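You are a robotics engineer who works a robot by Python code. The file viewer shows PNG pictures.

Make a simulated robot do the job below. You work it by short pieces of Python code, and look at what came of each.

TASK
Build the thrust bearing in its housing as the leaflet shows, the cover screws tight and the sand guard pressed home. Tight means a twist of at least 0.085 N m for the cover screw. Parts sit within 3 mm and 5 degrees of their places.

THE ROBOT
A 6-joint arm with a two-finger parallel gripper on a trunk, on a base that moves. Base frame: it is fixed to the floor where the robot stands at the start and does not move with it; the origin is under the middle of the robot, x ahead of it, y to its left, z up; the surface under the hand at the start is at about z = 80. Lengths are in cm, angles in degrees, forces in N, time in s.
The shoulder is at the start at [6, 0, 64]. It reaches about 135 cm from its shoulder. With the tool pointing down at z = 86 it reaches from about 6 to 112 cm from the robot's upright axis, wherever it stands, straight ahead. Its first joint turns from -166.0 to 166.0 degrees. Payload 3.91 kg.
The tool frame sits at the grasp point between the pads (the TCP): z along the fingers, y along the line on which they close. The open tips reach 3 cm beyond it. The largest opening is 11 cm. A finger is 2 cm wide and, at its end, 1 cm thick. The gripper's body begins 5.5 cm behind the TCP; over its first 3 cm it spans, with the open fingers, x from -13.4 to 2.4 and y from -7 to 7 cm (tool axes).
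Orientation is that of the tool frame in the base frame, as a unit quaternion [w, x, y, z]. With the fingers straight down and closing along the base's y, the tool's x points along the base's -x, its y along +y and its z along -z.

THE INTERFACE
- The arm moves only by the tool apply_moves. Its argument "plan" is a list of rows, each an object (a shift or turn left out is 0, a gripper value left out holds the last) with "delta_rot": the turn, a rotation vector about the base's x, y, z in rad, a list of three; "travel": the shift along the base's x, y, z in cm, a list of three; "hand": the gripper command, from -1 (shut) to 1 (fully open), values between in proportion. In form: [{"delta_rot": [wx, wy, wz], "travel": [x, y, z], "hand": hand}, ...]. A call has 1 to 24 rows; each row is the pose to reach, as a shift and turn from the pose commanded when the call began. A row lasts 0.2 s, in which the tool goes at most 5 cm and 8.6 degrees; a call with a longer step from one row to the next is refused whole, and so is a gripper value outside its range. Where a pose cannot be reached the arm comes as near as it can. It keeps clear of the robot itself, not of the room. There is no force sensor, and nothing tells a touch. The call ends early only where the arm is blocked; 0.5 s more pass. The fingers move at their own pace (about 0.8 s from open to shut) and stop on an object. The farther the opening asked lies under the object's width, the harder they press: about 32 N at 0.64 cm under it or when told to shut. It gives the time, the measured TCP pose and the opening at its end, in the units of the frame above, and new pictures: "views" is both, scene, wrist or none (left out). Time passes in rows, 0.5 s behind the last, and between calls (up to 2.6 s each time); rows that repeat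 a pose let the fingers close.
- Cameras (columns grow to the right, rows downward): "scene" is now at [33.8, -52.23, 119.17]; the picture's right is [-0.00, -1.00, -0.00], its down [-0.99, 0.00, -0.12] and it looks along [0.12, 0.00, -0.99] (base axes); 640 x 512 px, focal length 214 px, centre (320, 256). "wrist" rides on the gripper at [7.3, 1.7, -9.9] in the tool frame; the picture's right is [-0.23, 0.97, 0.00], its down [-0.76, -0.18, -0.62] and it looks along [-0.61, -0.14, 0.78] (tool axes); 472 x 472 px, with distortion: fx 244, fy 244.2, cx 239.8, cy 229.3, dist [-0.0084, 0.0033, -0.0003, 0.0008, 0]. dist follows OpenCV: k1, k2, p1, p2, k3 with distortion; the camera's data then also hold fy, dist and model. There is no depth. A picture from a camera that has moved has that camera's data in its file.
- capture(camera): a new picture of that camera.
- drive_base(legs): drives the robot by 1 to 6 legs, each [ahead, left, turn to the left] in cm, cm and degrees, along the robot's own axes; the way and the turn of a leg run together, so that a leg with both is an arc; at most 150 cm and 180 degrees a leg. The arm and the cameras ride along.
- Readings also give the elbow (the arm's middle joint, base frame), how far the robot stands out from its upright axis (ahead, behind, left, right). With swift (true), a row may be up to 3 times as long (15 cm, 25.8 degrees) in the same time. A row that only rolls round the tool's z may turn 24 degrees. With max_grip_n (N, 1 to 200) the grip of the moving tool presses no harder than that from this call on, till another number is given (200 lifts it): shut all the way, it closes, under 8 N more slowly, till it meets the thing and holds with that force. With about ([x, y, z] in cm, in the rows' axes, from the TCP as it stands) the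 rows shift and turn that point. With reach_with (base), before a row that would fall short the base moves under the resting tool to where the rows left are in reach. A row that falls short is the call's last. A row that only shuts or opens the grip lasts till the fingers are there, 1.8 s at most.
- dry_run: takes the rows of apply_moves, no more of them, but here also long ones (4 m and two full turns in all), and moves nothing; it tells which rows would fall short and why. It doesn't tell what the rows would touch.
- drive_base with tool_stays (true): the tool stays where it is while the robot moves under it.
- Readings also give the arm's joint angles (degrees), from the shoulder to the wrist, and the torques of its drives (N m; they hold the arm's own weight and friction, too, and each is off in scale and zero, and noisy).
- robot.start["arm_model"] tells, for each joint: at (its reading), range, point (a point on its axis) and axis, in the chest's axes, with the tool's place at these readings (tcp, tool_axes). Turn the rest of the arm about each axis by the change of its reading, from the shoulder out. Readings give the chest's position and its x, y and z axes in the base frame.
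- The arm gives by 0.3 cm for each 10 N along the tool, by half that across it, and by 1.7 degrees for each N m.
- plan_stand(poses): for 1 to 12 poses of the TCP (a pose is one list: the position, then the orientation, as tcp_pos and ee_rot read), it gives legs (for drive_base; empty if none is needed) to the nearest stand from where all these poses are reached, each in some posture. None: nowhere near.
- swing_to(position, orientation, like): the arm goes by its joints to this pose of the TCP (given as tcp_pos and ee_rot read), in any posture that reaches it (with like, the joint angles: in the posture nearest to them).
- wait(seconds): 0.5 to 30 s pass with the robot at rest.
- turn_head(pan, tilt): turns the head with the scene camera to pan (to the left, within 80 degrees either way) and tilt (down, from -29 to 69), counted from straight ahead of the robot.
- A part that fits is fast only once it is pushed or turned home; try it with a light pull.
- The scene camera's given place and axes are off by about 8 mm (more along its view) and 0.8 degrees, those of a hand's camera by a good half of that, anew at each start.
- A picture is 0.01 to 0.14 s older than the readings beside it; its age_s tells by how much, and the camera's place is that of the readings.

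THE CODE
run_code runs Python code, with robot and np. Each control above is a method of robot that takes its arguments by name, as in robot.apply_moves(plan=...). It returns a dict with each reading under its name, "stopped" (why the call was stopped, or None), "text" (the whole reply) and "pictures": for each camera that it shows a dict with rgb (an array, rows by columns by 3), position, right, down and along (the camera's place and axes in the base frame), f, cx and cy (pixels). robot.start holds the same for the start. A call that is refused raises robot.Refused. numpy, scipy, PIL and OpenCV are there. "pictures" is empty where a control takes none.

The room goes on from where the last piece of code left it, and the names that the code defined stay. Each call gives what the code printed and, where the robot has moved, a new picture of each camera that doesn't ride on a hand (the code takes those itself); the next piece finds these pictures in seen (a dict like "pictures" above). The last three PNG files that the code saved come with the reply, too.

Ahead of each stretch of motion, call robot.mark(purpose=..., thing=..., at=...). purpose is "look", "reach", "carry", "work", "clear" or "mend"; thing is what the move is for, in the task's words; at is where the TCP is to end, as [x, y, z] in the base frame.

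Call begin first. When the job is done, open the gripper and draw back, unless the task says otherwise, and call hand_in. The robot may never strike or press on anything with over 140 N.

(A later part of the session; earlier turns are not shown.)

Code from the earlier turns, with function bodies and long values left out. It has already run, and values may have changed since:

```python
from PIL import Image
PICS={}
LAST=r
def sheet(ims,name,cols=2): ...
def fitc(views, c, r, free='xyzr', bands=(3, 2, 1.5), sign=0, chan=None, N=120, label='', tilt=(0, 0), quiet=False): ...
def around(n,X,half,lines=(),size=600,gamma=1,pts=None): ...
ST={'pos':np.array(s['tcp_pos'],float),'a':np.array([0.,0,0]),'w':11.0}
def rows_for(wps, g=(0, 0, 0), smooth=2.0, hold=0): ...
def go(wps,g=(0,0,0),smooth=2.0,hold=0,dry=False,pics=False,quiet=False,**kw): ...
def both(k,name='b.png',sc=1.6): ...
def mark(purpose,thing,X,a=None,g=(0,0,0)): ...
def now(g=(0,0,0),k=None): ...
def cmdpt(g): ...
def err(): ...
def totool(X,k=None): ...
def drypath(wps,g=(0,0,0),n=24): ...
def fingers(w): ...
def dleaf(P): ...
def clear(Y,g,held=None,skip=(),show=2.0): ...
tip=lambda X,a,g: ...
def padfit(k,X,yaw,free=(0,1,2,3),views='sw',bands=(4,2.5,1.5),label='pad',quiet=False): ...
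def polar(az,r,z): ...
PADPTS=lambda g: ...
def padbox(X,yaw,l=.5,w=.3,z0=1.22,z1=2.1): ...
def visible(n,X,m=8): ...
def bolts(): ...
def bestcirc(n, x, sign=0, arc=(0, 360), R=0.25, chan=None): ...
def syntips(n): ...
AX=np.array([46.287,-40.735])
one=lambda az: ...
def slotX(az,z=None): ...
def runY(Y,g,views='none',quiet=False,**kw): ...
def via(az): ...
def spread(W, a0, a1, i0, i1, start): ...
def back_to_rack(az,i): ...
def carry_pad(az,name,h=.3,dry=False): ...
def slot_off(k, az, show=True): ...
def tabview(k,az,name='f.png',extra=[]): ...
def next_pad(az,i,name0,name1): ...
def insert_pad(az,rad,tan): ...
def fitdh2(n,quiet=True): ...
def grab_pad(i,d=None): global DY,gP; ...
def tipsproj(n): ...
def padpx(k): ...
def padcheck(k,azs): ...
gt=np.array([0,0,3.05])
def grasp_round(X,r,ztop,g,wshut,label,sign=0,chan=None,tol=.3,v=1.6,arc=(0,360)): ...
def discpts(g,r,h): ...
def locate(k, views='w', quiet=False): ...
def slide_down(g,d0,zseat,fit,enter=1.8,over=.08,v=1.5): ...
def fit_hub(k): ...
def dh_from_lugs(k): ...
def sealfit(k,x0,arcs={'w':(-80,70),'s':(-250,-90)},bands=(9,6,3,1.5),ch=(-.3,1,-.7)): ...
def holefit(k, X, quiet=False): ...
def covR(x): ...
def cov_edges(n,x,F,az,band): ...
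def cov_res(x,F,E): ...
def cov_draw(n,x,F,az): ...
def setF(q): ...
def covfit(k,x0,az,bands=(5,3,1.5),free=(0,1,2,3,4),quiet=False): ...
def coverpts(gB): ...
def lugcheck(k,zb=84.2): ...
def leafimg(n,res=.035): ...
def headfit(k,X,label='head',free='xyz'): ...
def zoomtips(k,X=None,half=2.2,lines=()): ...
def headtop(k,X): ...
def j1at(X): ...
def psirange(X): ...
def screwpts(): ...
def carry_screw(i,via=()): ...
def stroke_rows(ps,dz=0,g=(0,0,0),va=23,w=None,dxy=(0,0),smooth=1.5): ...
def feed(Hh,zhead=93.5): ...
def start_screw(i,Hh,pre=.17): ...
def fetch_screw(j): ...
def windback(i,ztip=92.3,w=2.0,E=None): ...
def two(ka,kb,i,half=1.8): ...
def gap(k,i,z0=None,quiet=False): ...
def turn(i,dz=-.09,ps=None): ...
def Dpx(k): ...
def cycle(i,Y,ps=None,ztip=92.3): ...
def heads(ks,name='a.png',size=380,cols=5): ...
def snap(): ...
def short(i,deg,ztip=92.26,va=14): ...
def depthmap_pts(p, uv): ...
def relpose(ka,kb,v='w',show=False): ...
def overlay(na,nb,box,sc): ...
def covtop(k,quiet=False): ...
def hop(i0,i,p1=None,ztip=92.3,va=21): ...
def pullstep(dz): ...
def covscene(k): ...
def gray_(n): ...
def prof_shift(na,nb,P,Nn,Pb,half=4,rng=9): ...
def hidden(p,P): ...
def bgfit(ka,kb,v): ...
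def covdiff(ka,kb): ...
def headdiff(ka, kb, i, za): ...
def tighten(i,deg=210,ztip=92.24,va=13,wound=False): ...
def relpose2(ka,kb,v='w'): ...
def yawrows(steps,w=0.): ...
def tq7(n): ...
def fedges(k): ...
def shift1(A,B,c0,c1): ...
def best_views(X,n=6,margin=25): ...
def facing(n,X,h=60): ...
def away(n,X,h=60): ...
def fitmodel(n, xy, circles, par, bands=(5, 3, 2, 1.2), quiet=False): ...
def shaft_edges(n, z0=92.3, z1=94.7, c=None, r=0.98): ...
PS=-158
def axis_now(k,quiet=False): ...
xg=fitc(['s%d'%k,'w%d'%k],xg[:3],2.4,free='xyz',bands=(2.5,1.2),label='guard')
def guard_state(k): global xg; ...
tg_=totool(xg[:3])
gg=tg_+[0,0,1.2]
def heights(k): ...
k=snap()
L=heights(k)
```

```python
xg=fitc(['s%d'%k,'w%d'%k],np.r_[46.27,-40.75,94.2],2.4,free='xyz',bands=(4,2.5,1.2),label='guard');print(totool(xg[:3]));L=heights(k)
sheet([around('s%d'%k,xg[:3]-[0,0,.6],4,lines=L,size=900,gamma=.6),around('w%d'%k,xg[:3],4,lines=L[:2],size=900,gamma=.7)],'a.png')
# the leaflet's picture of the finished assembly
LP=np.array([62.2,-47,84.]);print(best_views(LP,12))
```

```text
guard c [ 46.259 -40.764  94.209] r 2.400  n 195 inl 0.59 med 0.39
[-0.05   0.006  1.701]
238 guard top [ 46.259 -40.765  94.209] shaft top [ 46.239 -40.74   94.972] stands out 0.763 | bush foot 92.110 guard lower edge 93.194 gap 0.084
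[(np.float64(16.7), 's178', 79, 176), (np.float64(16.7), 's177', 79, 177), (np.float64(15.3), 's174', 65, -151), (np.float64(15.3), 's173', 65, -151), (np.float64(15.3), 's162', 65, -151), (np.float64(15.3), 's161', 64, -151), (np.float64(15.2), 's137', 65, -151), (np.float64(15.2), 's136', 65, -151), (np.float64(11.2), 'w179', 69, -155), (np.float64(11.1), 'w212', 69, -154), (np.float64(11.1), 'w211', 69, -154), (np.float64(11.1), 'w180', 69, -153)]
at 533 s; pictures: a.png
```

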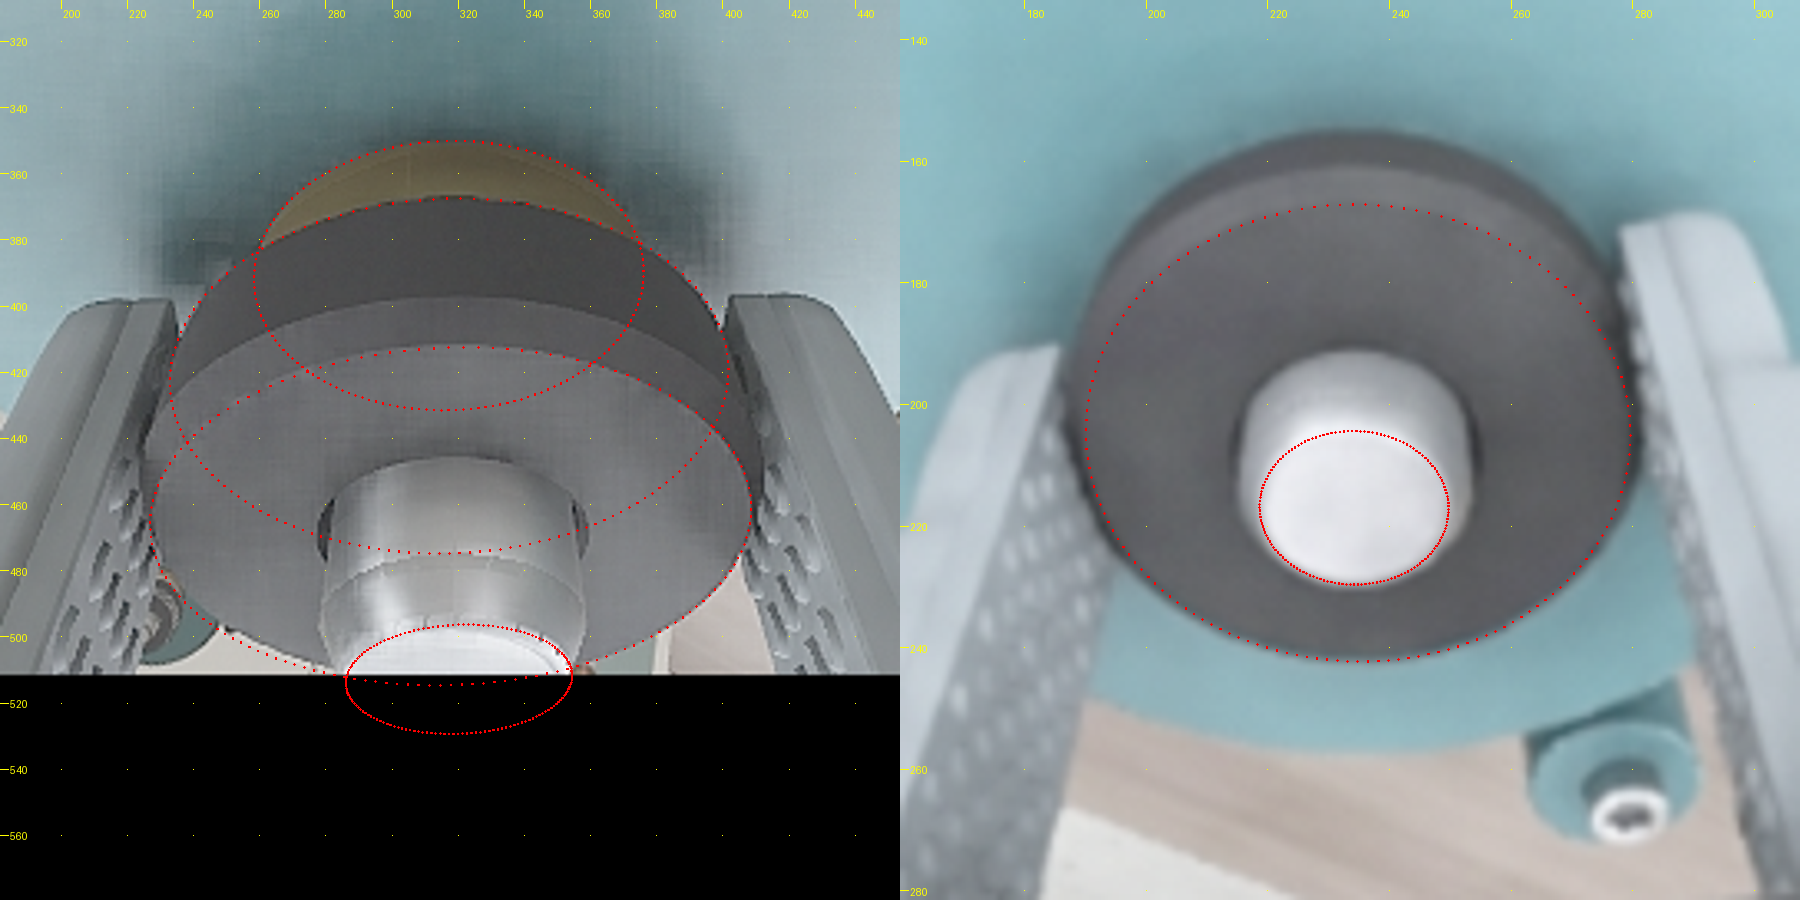

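```python
tg_=totool(xg[:3]);gg=tg_+[0,0,1.2]
go([dict(d=[0,0,1.2],v=.4)],gg,smooth=1.0);k=snap();print(k,now(gg),'err',err());guard_state(k);L=heights(k)
```

```text
t 533.8 tcp [46.29, -40.77, 95.83] ang [-157.74   -0.27    0.18] w 5.05 | err [-0.16  0.12 -0.33] [-0.27  0.18  0.26] stop None
   j [45.2, -2.0, 0.0, 104.3, -0.3, 77.6, 112.6] tq [0.79, -31.3, -1.02, -19.6, 0.23, -1.4, -0.27]
239 [ 46.258 -40.77   92.996] err [-0.136  0.156 -0.263]
guard c [ 46.254 -40.772  94.203] r 2.400 ('tilt', array([0.704, 0.439])) n 201 inl 0.71 med 0.24
top in tool [-0.06   0.01   1.694] force -8 N
239 guard top [ 46.264 -40.76   94.219] shaft top [ 46.274 -40.736  95.008] stands out 0.790 | bush foot 92.109 guard lower edge 93.197 gap 0.088
at 534 s; pictures: scene, a.png
```

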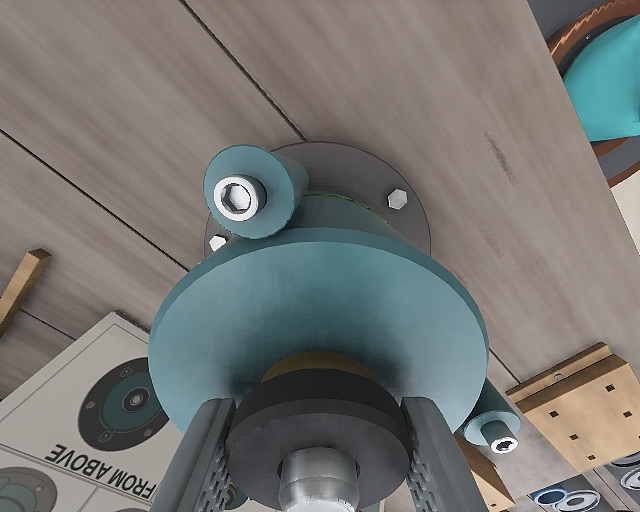

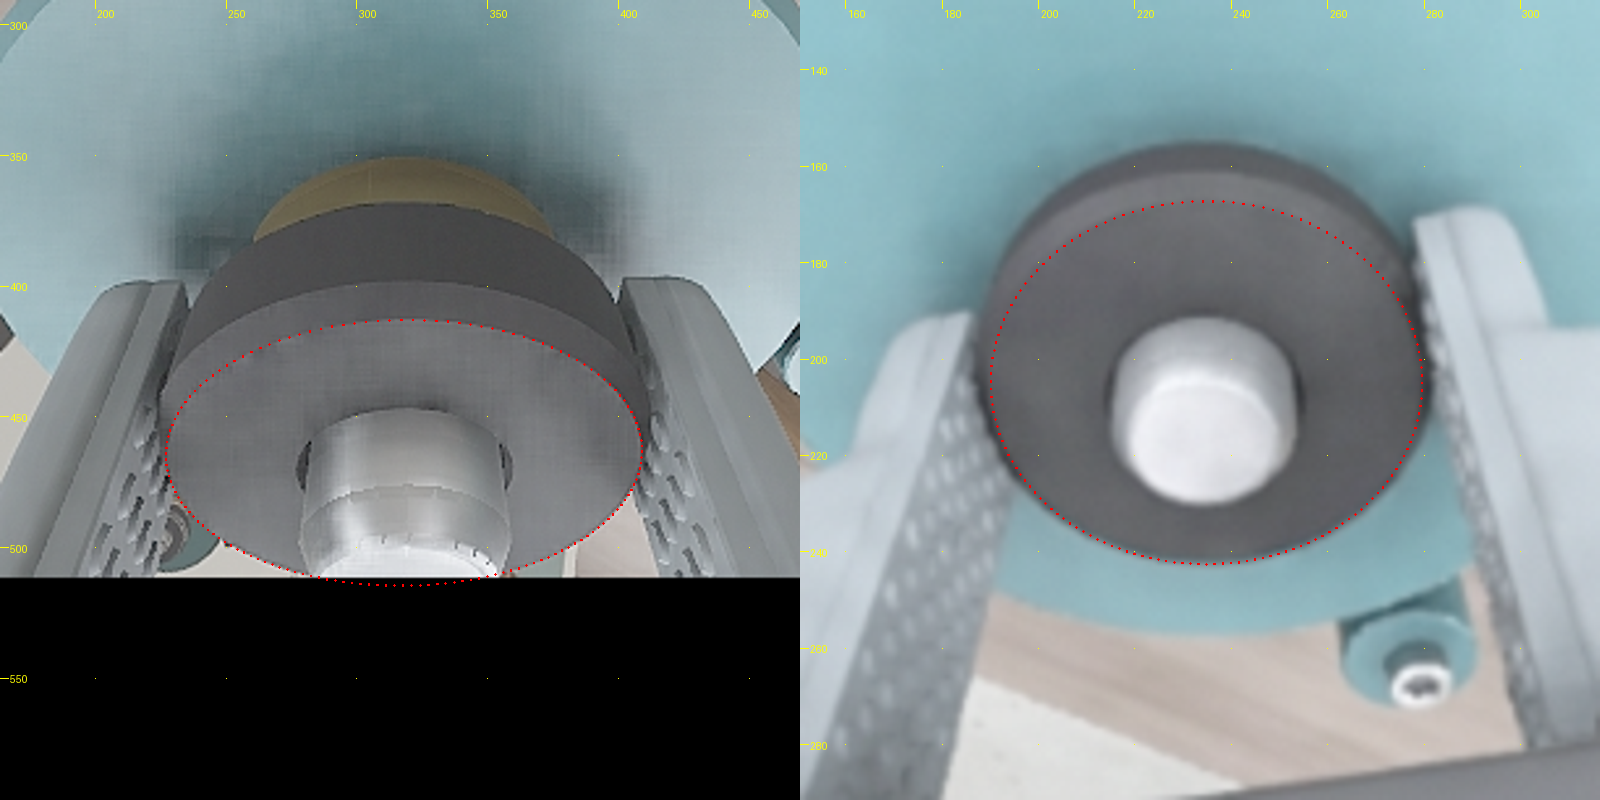

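```python
mark('reach','sand guard',np.r_[AX,94.3],[PS,0],gt)
runY(np.r_[ST['pos']+[0,0,-.3],ST['a'],6.0][None],np.zeros(3),quiet=True);k=snap()
xg=fitc(['s%d'%k,'w%d'%k],np.r_[46.27,-40.75,94.2],2.4,free='xyz',bands=(4,2.5,1.2),label='guard');L0=heights(k);k_free=k
dz=xg[2]+.55-now(gt)[2];print('rise',dz)
P=ST['pos'].copy();Y=np.array([np.r_[P+[0,0,dz*f],ST['a'],w] for f,w in((.35,6),(.85,6),(1,6),(1,5.6),(1,4),(1,2.55))])
runY(Y,np.zeros(3));k=snap();print(now(gt),'err',err())
xg=fitc([facing('s%d'%k,xg[:3],50),facing('w%d'%k,xg[:3],50),away('s%d'%k,xg[:3],25),away('w%d'%k,xg[:3],25)],xg[:3],2.4,free='xyz',bands=(4,2.5,1.2),label='guard');print('top in tool',totool(xg[:3]))
sheet([around('s%d'%k,xg[:3],4,lines=[xg],size=800,gamma=.6),around('w%d'%k,xg[:3],4,lines=[xg],size=800,gamma=.7)],'a.png')
```

```text
guard c [ 46.29  -40.76   94.223] r 2.400  n 208 inl 0.52 med 0.47
240 guard top [ 46.291 -40.761  94.223] shaft top [ 46.287 -40.748  94.993] stands out 0.770 | bush foot 92.155 guard lower edge 93.224 gap 0.068
rise 1.9283932161591366
t 536.4 tcp [46.36, -40.66, 97.71] ang [-157.74   -0.2    -0.16] w 2.56 | err [-0.09  0.23 -0.08] [0.07 0.25 0.26] stop None
   j [45.2, -2.2, 0.0, 102.5, -0.2, 79.7, 112.6] tq [2.06, -27.44, 0.25, -16.62, 0.02, 0.2, -0.13]
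[ 46.338 -40.656  94.713] err [-0.096  0.233 -0.025]
guard c [ 46.284 -40.741  94.197] r 2.400  n 93 inl 0.83 med 0.22
top in tool [-0.08   0.06   3.566]
at 536 s; pictures: scene, a.png
```

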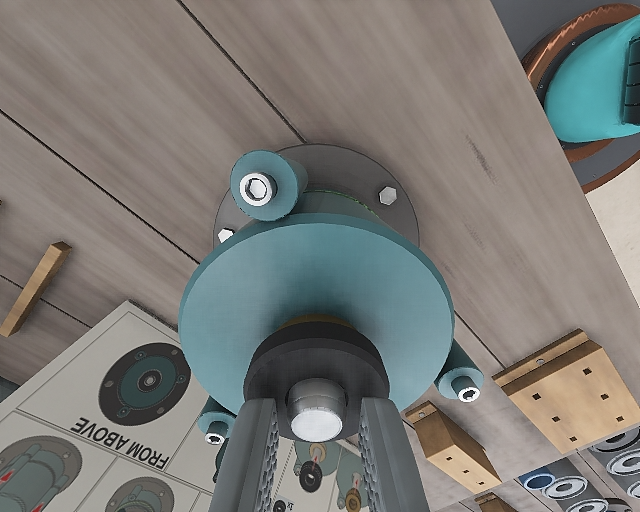

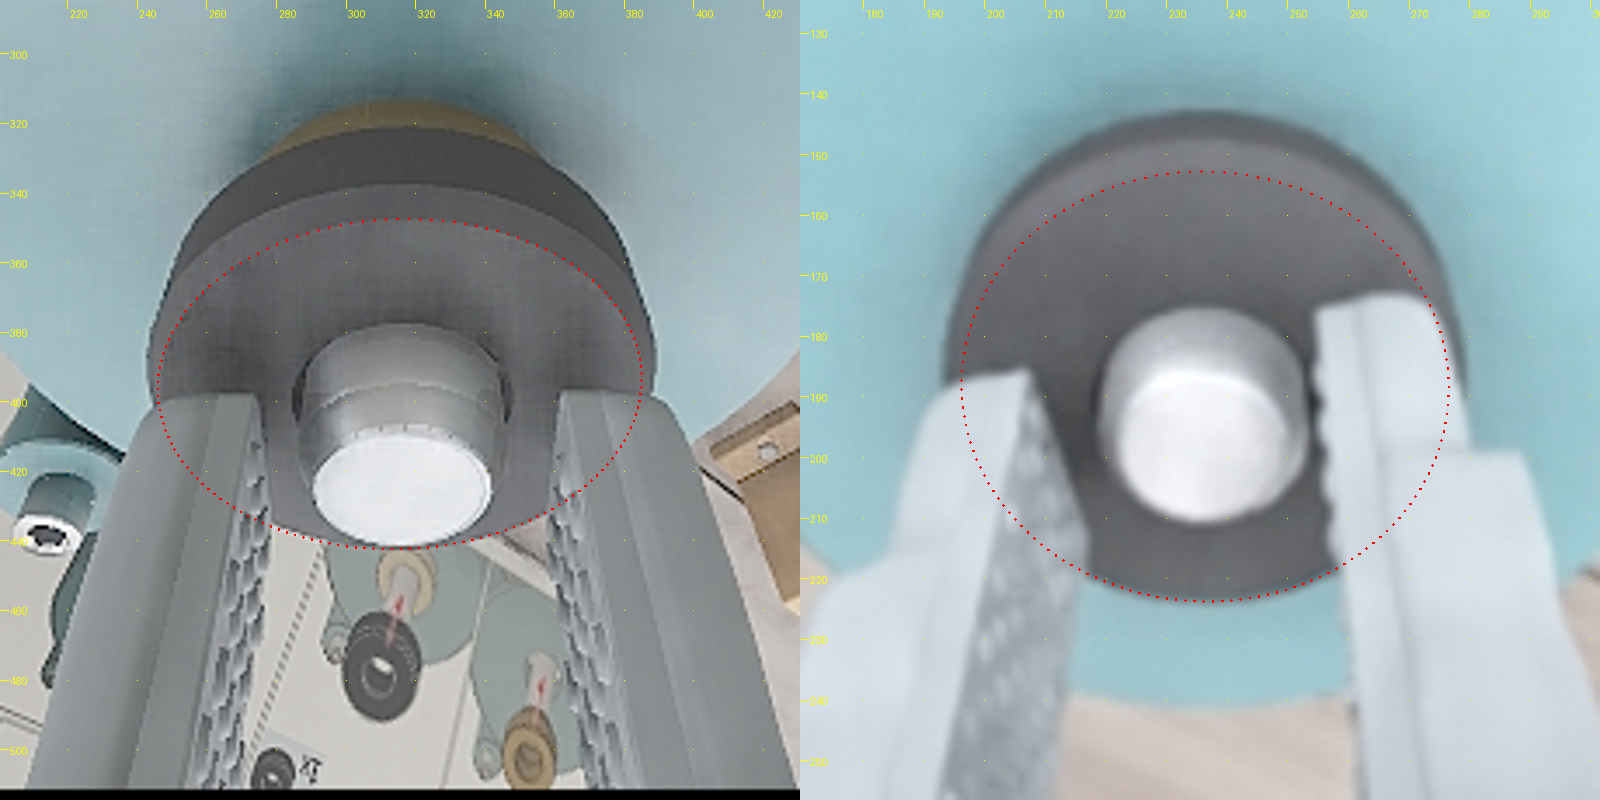

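```python
def heights2(k,c):
    s,w='s%d'%k,'w%d'%k;X=np.array(c)
    st=fitc([s,w],np.r_[X[:2],X[2]+.78],.8,free='xyz',bands=(4,2.5,1.2),quiet=True)
    a=fitc([facing(s,X,50)],np.r_[st[:2],st[2]-.78],2.4,free='z',bands=(4,2.5,1.2),quiet=True)
    bb=fitc([facing(s,X,40)],np.r_[st[:2],st[2]-2.87],2.1,free='z',bands=(3,2,1.2),quiet=True)
    gb_=fitc([facing(s,X,60)],np.r_[st[:2],a[2]-1.0],2.6,free='z',bands=(3,2,1.2),quiet=True)
    print(k,'shaft top',st[:3].round(3),'stands out %.3f'%(st[2]-a[2]),'(lower edge %.3f)'%(st[2]-gb_[2]),'| shaft over bush foot %.3f gap %.3f'%(st[2]-bb[2],gb_[2]-.2-bb[2]-.8))
    return a,st,bb,gb_
heights2(k,xg[:3]);kpre=k
mark('work','sand guard',np.r_[AX,94.2],[PS,0],gt)
go([dict(d=[-.03,-.03,-2.15],v=.3)],gt,smooth=1.0);k=snap();print(now(gt),'err',err(),'force %.0f N'%((LAST['joint torques'][1]+26.9)/.57))
L=heights2(k,xg[:3])
sheet([around('s%d'%k,xg[:3],4,lines=L,size=900,gamma=.6),around('w%d'%k,xg[:3],4,lines=L[:2],size=900,gamma=.7)],'a.png')
```

```text
241 shaft top [ 46.322 -40.721  94.968] stands out 0.812 (lower edge 1.818) | shaft over bush foot 2.921 gap 0.103
t 538.4 tcp [46.34, -40.68, 97.37] ang [-157.74   -0.02    0.11] w 2.56 | err [-0.08  0.24  1.73] [-0.11 -0.02  0.26] stop None
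   j [45.3, -2.0, 0.0, 102.9, -0.1, 79.0, 112.5] tq [2.0, -1.21, 0.3, 0.32, 0.01, 0.09, -0.28]
[ 46.345 -40.721  94.227] err [-0.073  0.204  1.639] force 45 N
242 shaft top [ 46.258 -40.766  94.972] stands out 0.802 (lower edge 1.795) | shaft over bush foot 2.899 gap 0.105
at 538 s; pictures: scene, a.png
```

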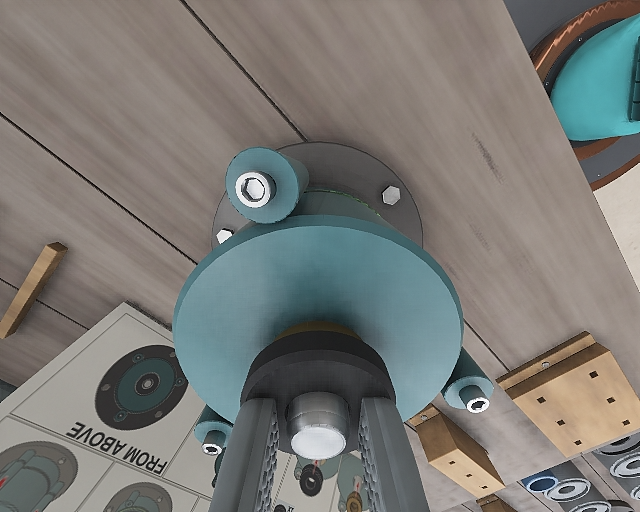

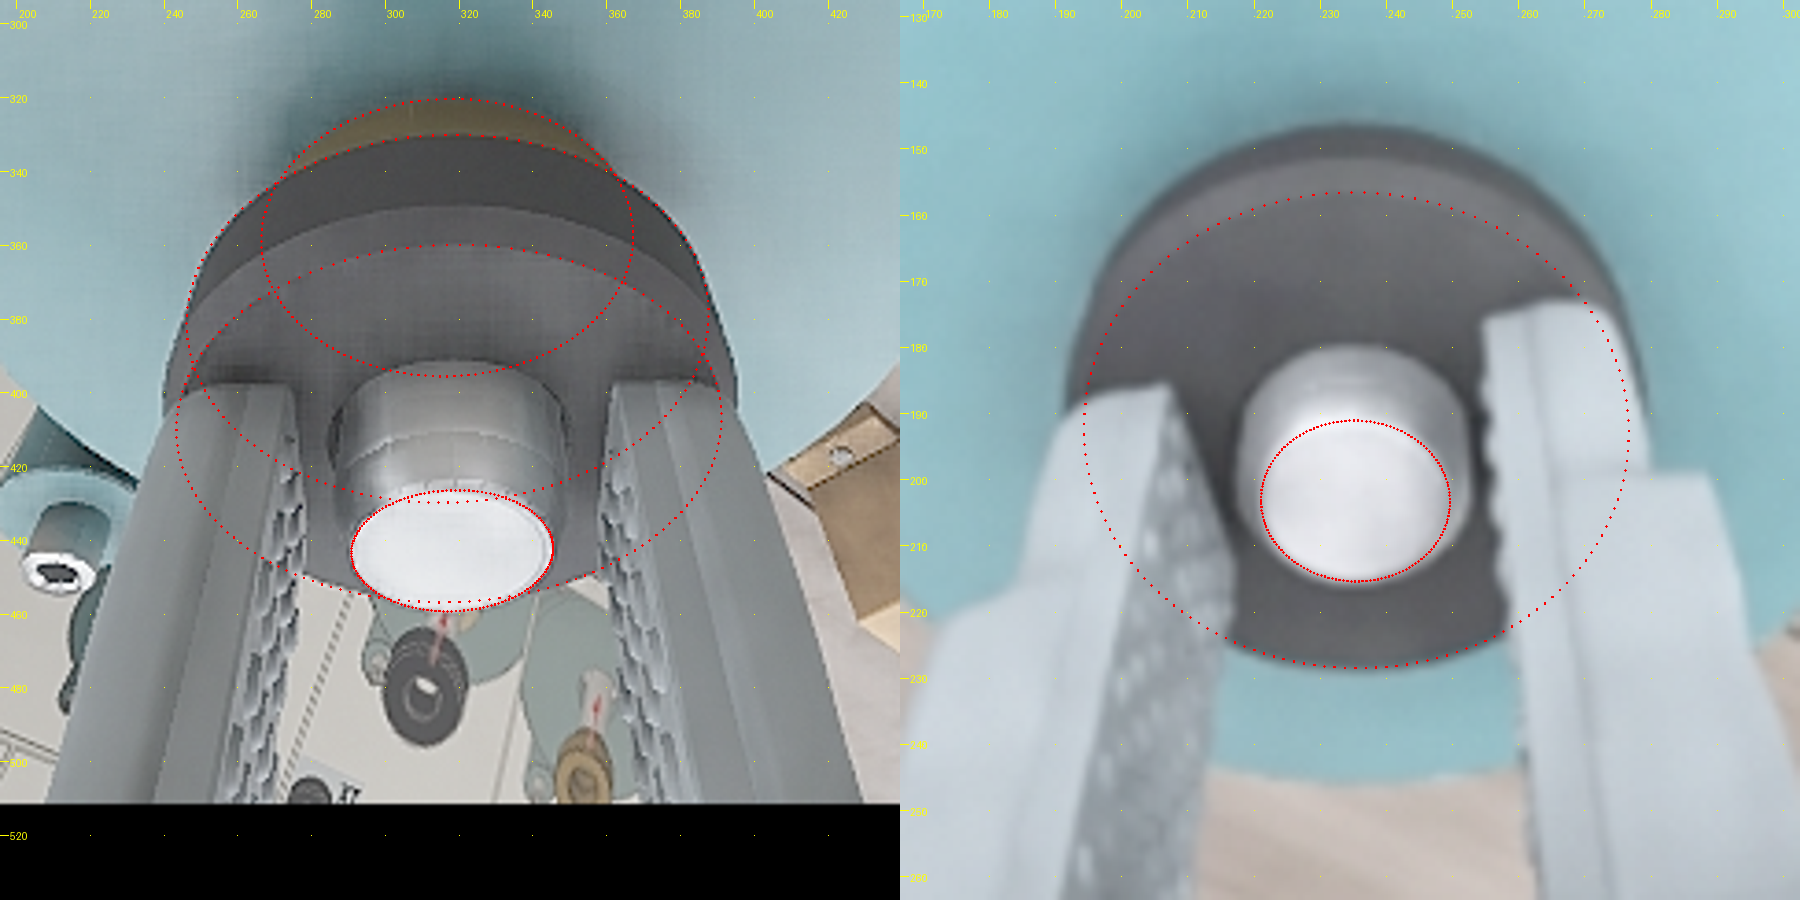

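```python
p0=cmdpt(gt);end=np.array([42.,-42.5,108.])
W=[dict(p=p0+[0,0,2.6],v=1.3),dict(p=p0+[0,0,6],w=5,v=2.8),dict(p=end,w=11,v=3.8)]
Y,g=rows_for(W,gt,1.8);clear(Y[2:],g,show=4);print(drypath(W,gt)[:200])
mark('clear','sand guard',end,[PS,0],gt)
runY(Y,g);k=snap();both(k,sc=1.7);print(k,LAST['width'])
```

```text
6 rows; near: {('fing', 'shaft'): (0.57, 6), ('fing', 'cover'): (3.58, 6)}
every row is in reach
t 540.6 tcp [41.74, -42.43, 111.05] ang [-157.85    0.02   -0.11] w 10.99 | err [-0.26  0.07  0.  ] [0.11 0.02 0.15] stop None
   j [49.9, -3.6, 0.0, 90.0, 0.1, 93.6, 107.9] tq [2.14, -25.37, 0.02, -16.37, 0.02, 0.09, -0.26]
243 10.99
at 541 s; pictures: scene, b.png
```

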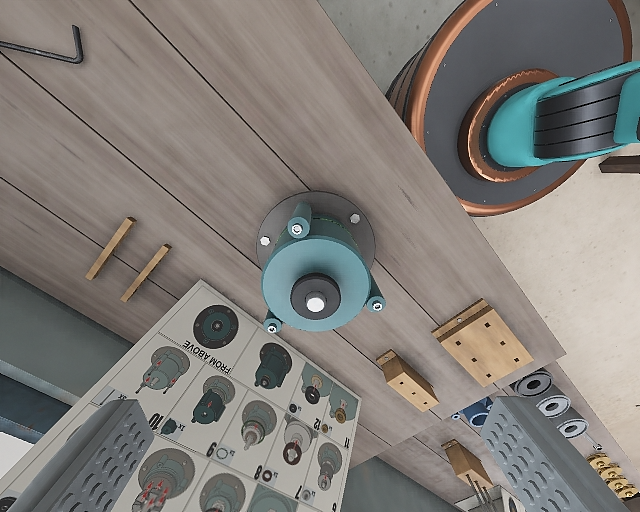

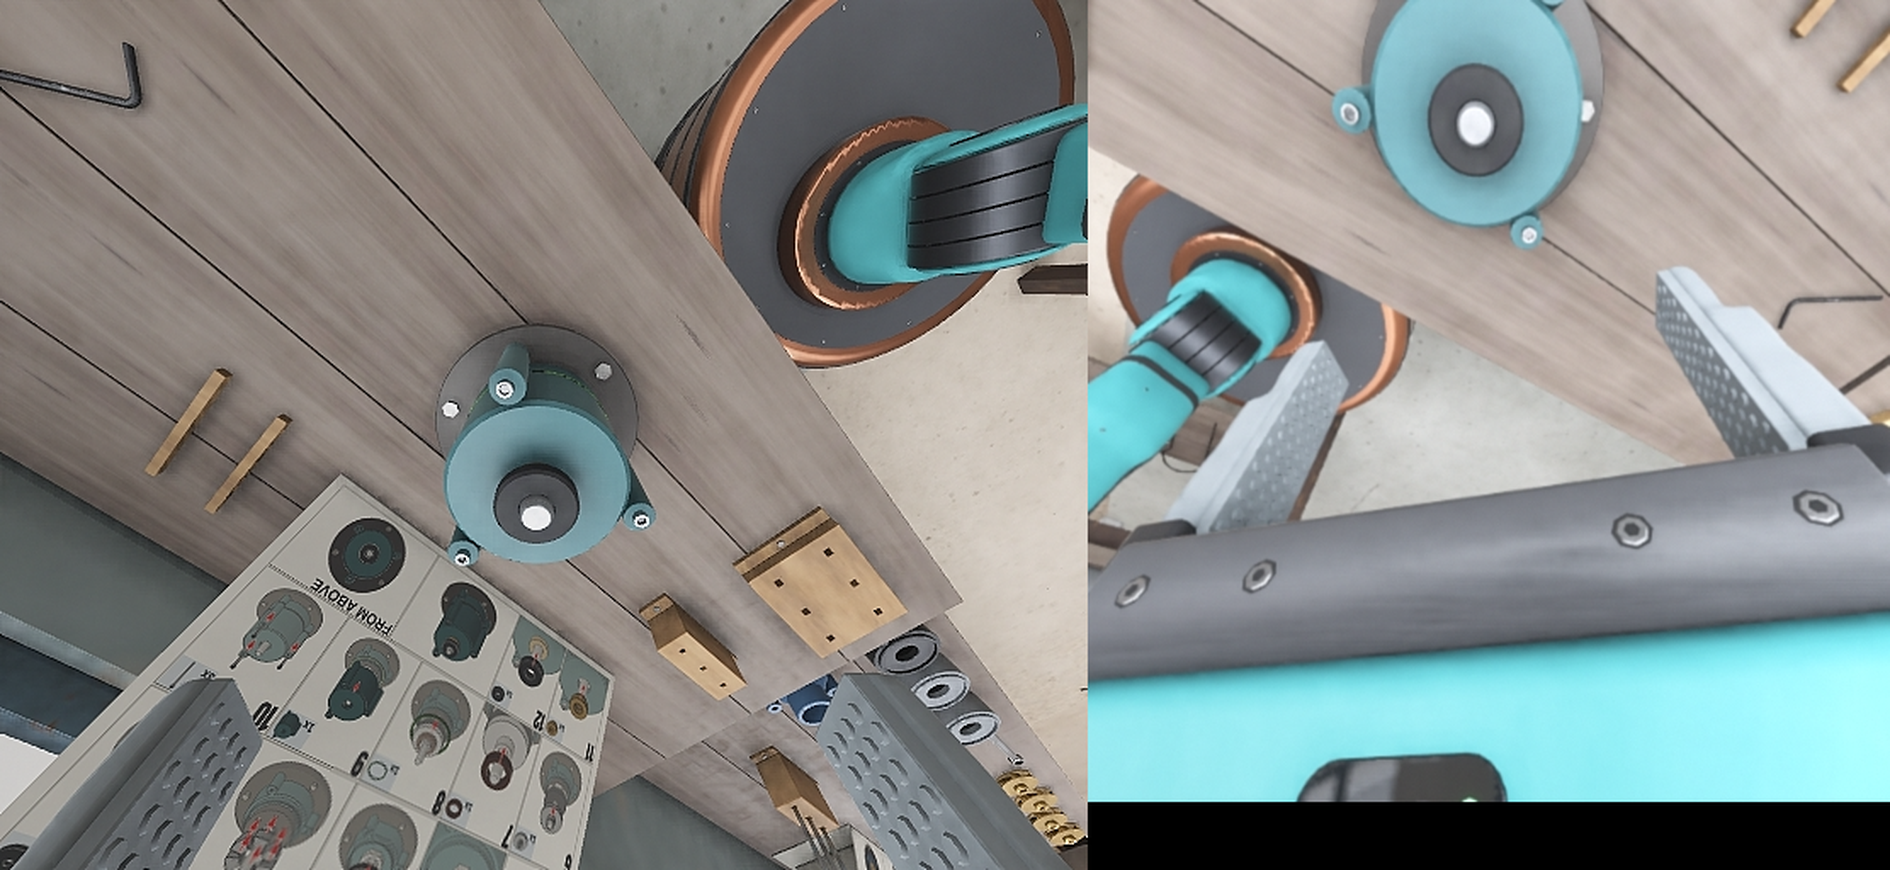

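```python
s,w='s%d'%k,'w%d'%k
st=fitc([s,w],np.r_[AX,95.],.8,free='xyz',bands=(4,2.5,1.2),label='shaft top')
a=fitc([s,w],np.r_[st[:2],st[2]-1.0],2.6,free='xyzab',bands=(2.5,1.5,1.2),label='guard rim')
ims=[around(s,np.r_[AX,92],10,size=800,gamma=.8),around(w,np.r_[AX,92],10,size=800,gamma=.9)];sheet(ims,'a.png')
Image.fromarray(PICS[s]['rgb'][270:512,60:380]).rotate(180).resize((320*5,242*5),Image.LANCZOS).save('b.png')
```

```text
shaft top c [ 46.341 -40.735  95.18 ] r 0.800  n 237 inl 0.70 med 0.30
guard rim c [ 46.282 -40.798  94.031] r 2.600 ('tilt', array([ 4.825, -4.522])) n 240 inl 0.79 med 0.21
at 541 s; pictures: a.png, b.png
```

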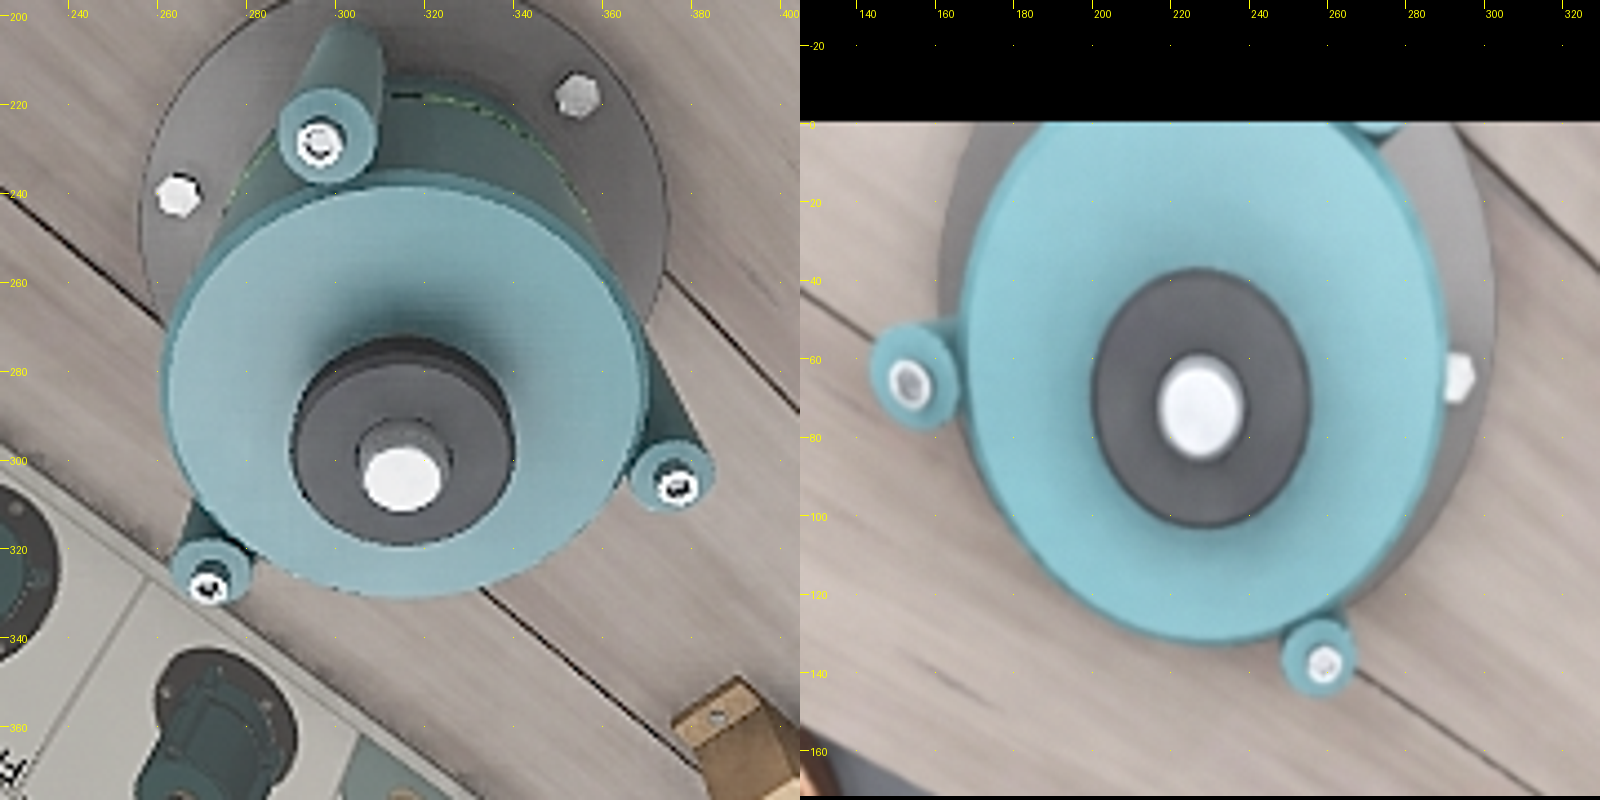

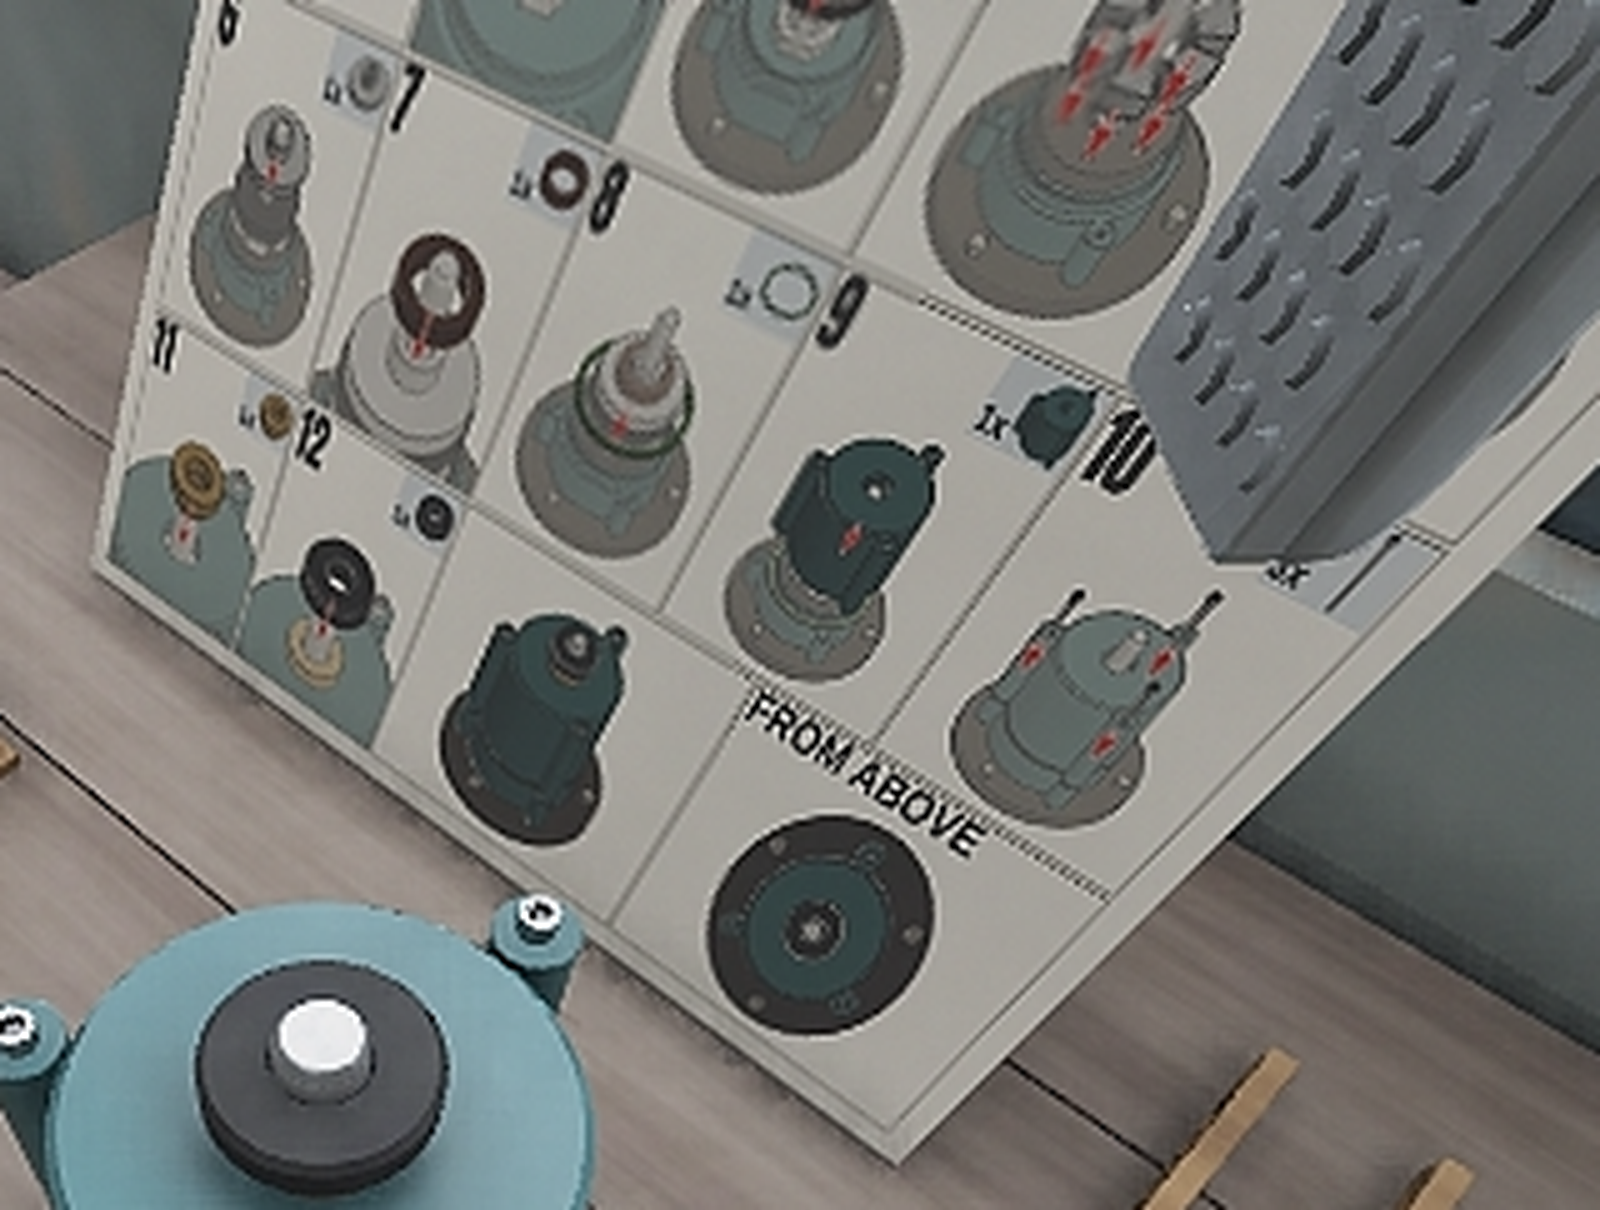

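```python
X=np.r_[46.28,-40.75,94.2]
fitc(['s240','w240'],X,2.4,free='xyzab',bands=(3,2,1.2),label='240 free')
for kk in(241,242): fitc([facing('s%d'%kk,X,70),facing('w%d'%kk,X,60),away('s%d'%kk,X,25),away('w%d'%kk,X,25)],X,2.4,free='xyzab',bands=(3,2,1.2),label=str(kk))
st=fitc(['s243'],np.r_[AX,94.98],.8,free='xy',bands=(3,2,1.2),quiet=True)
L=[st,np.r_[st[:2],94.18,2.4],np.r_[st[:2],93.98,2.6],np.r_[st[:2],93.18,2.6]]
sheet([around('s243',X,3.6,size=800,gamma=.6),around('s243',X,3.6,size=800,gamma=.6,lines=L)],'a.png')
```

```text
240 free c [ 46.301 -40.794  94.225] r 2.400 ('tilt', array([0.577, 0.316])) n 206 inl 0.58 med 0.39
241 c [ 46.275 -40.725  94.188] r 2.400 ('tilt', array([0.906, 0.84 ])) n 113 inl 0.86 med 0.16
242 c [ 46.242 -40.758  94.182] r 2.400 ('tilt', array([0.74 , 0.372])) n 109 inl 0.85 med 0.22
at 541 s; pictures: a.png
```

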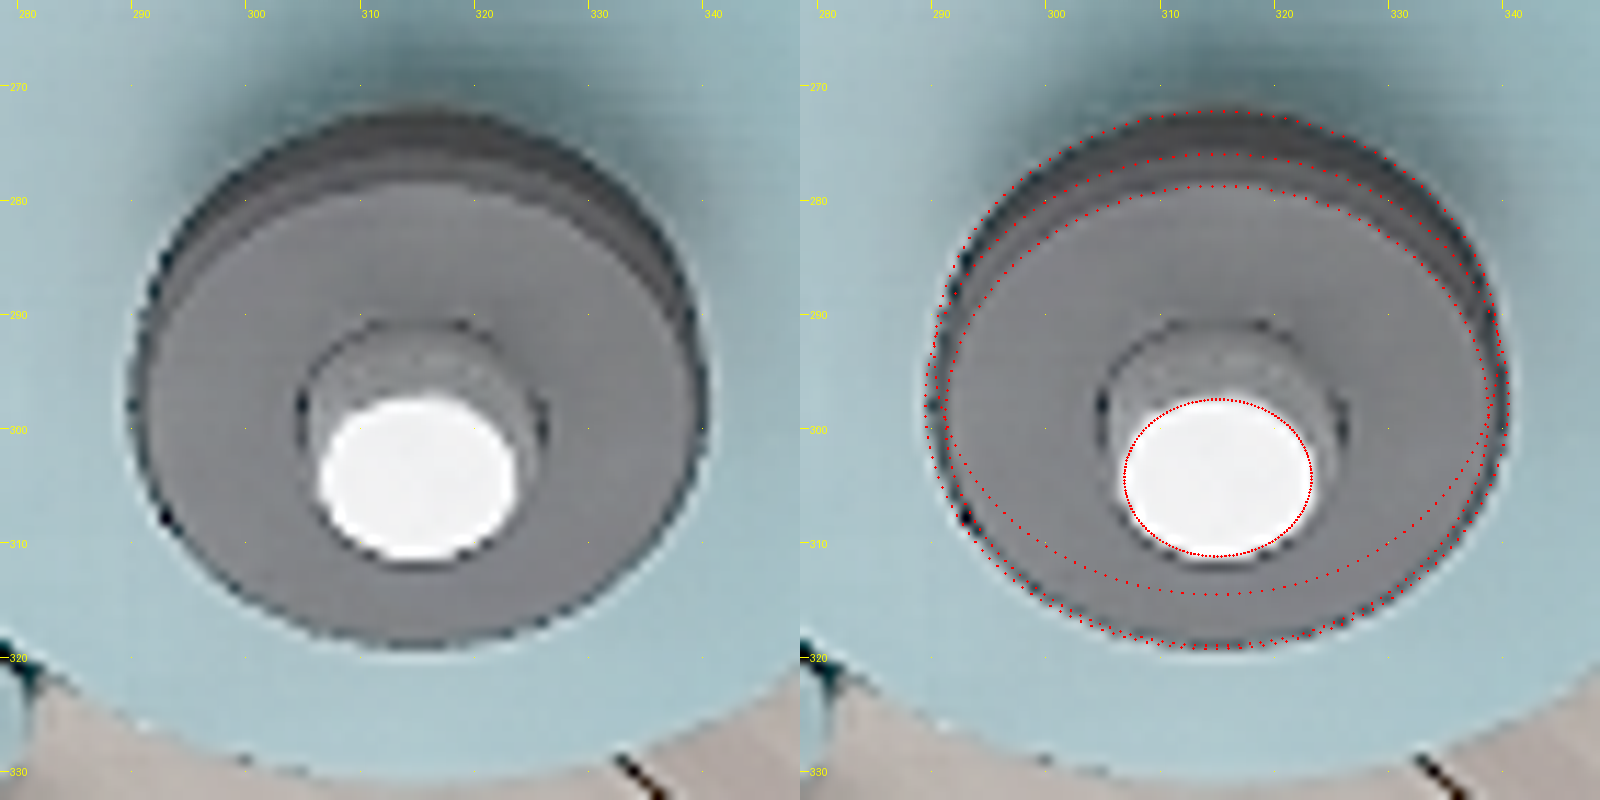

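Request:
hand_in()

```text
Handed in.
```

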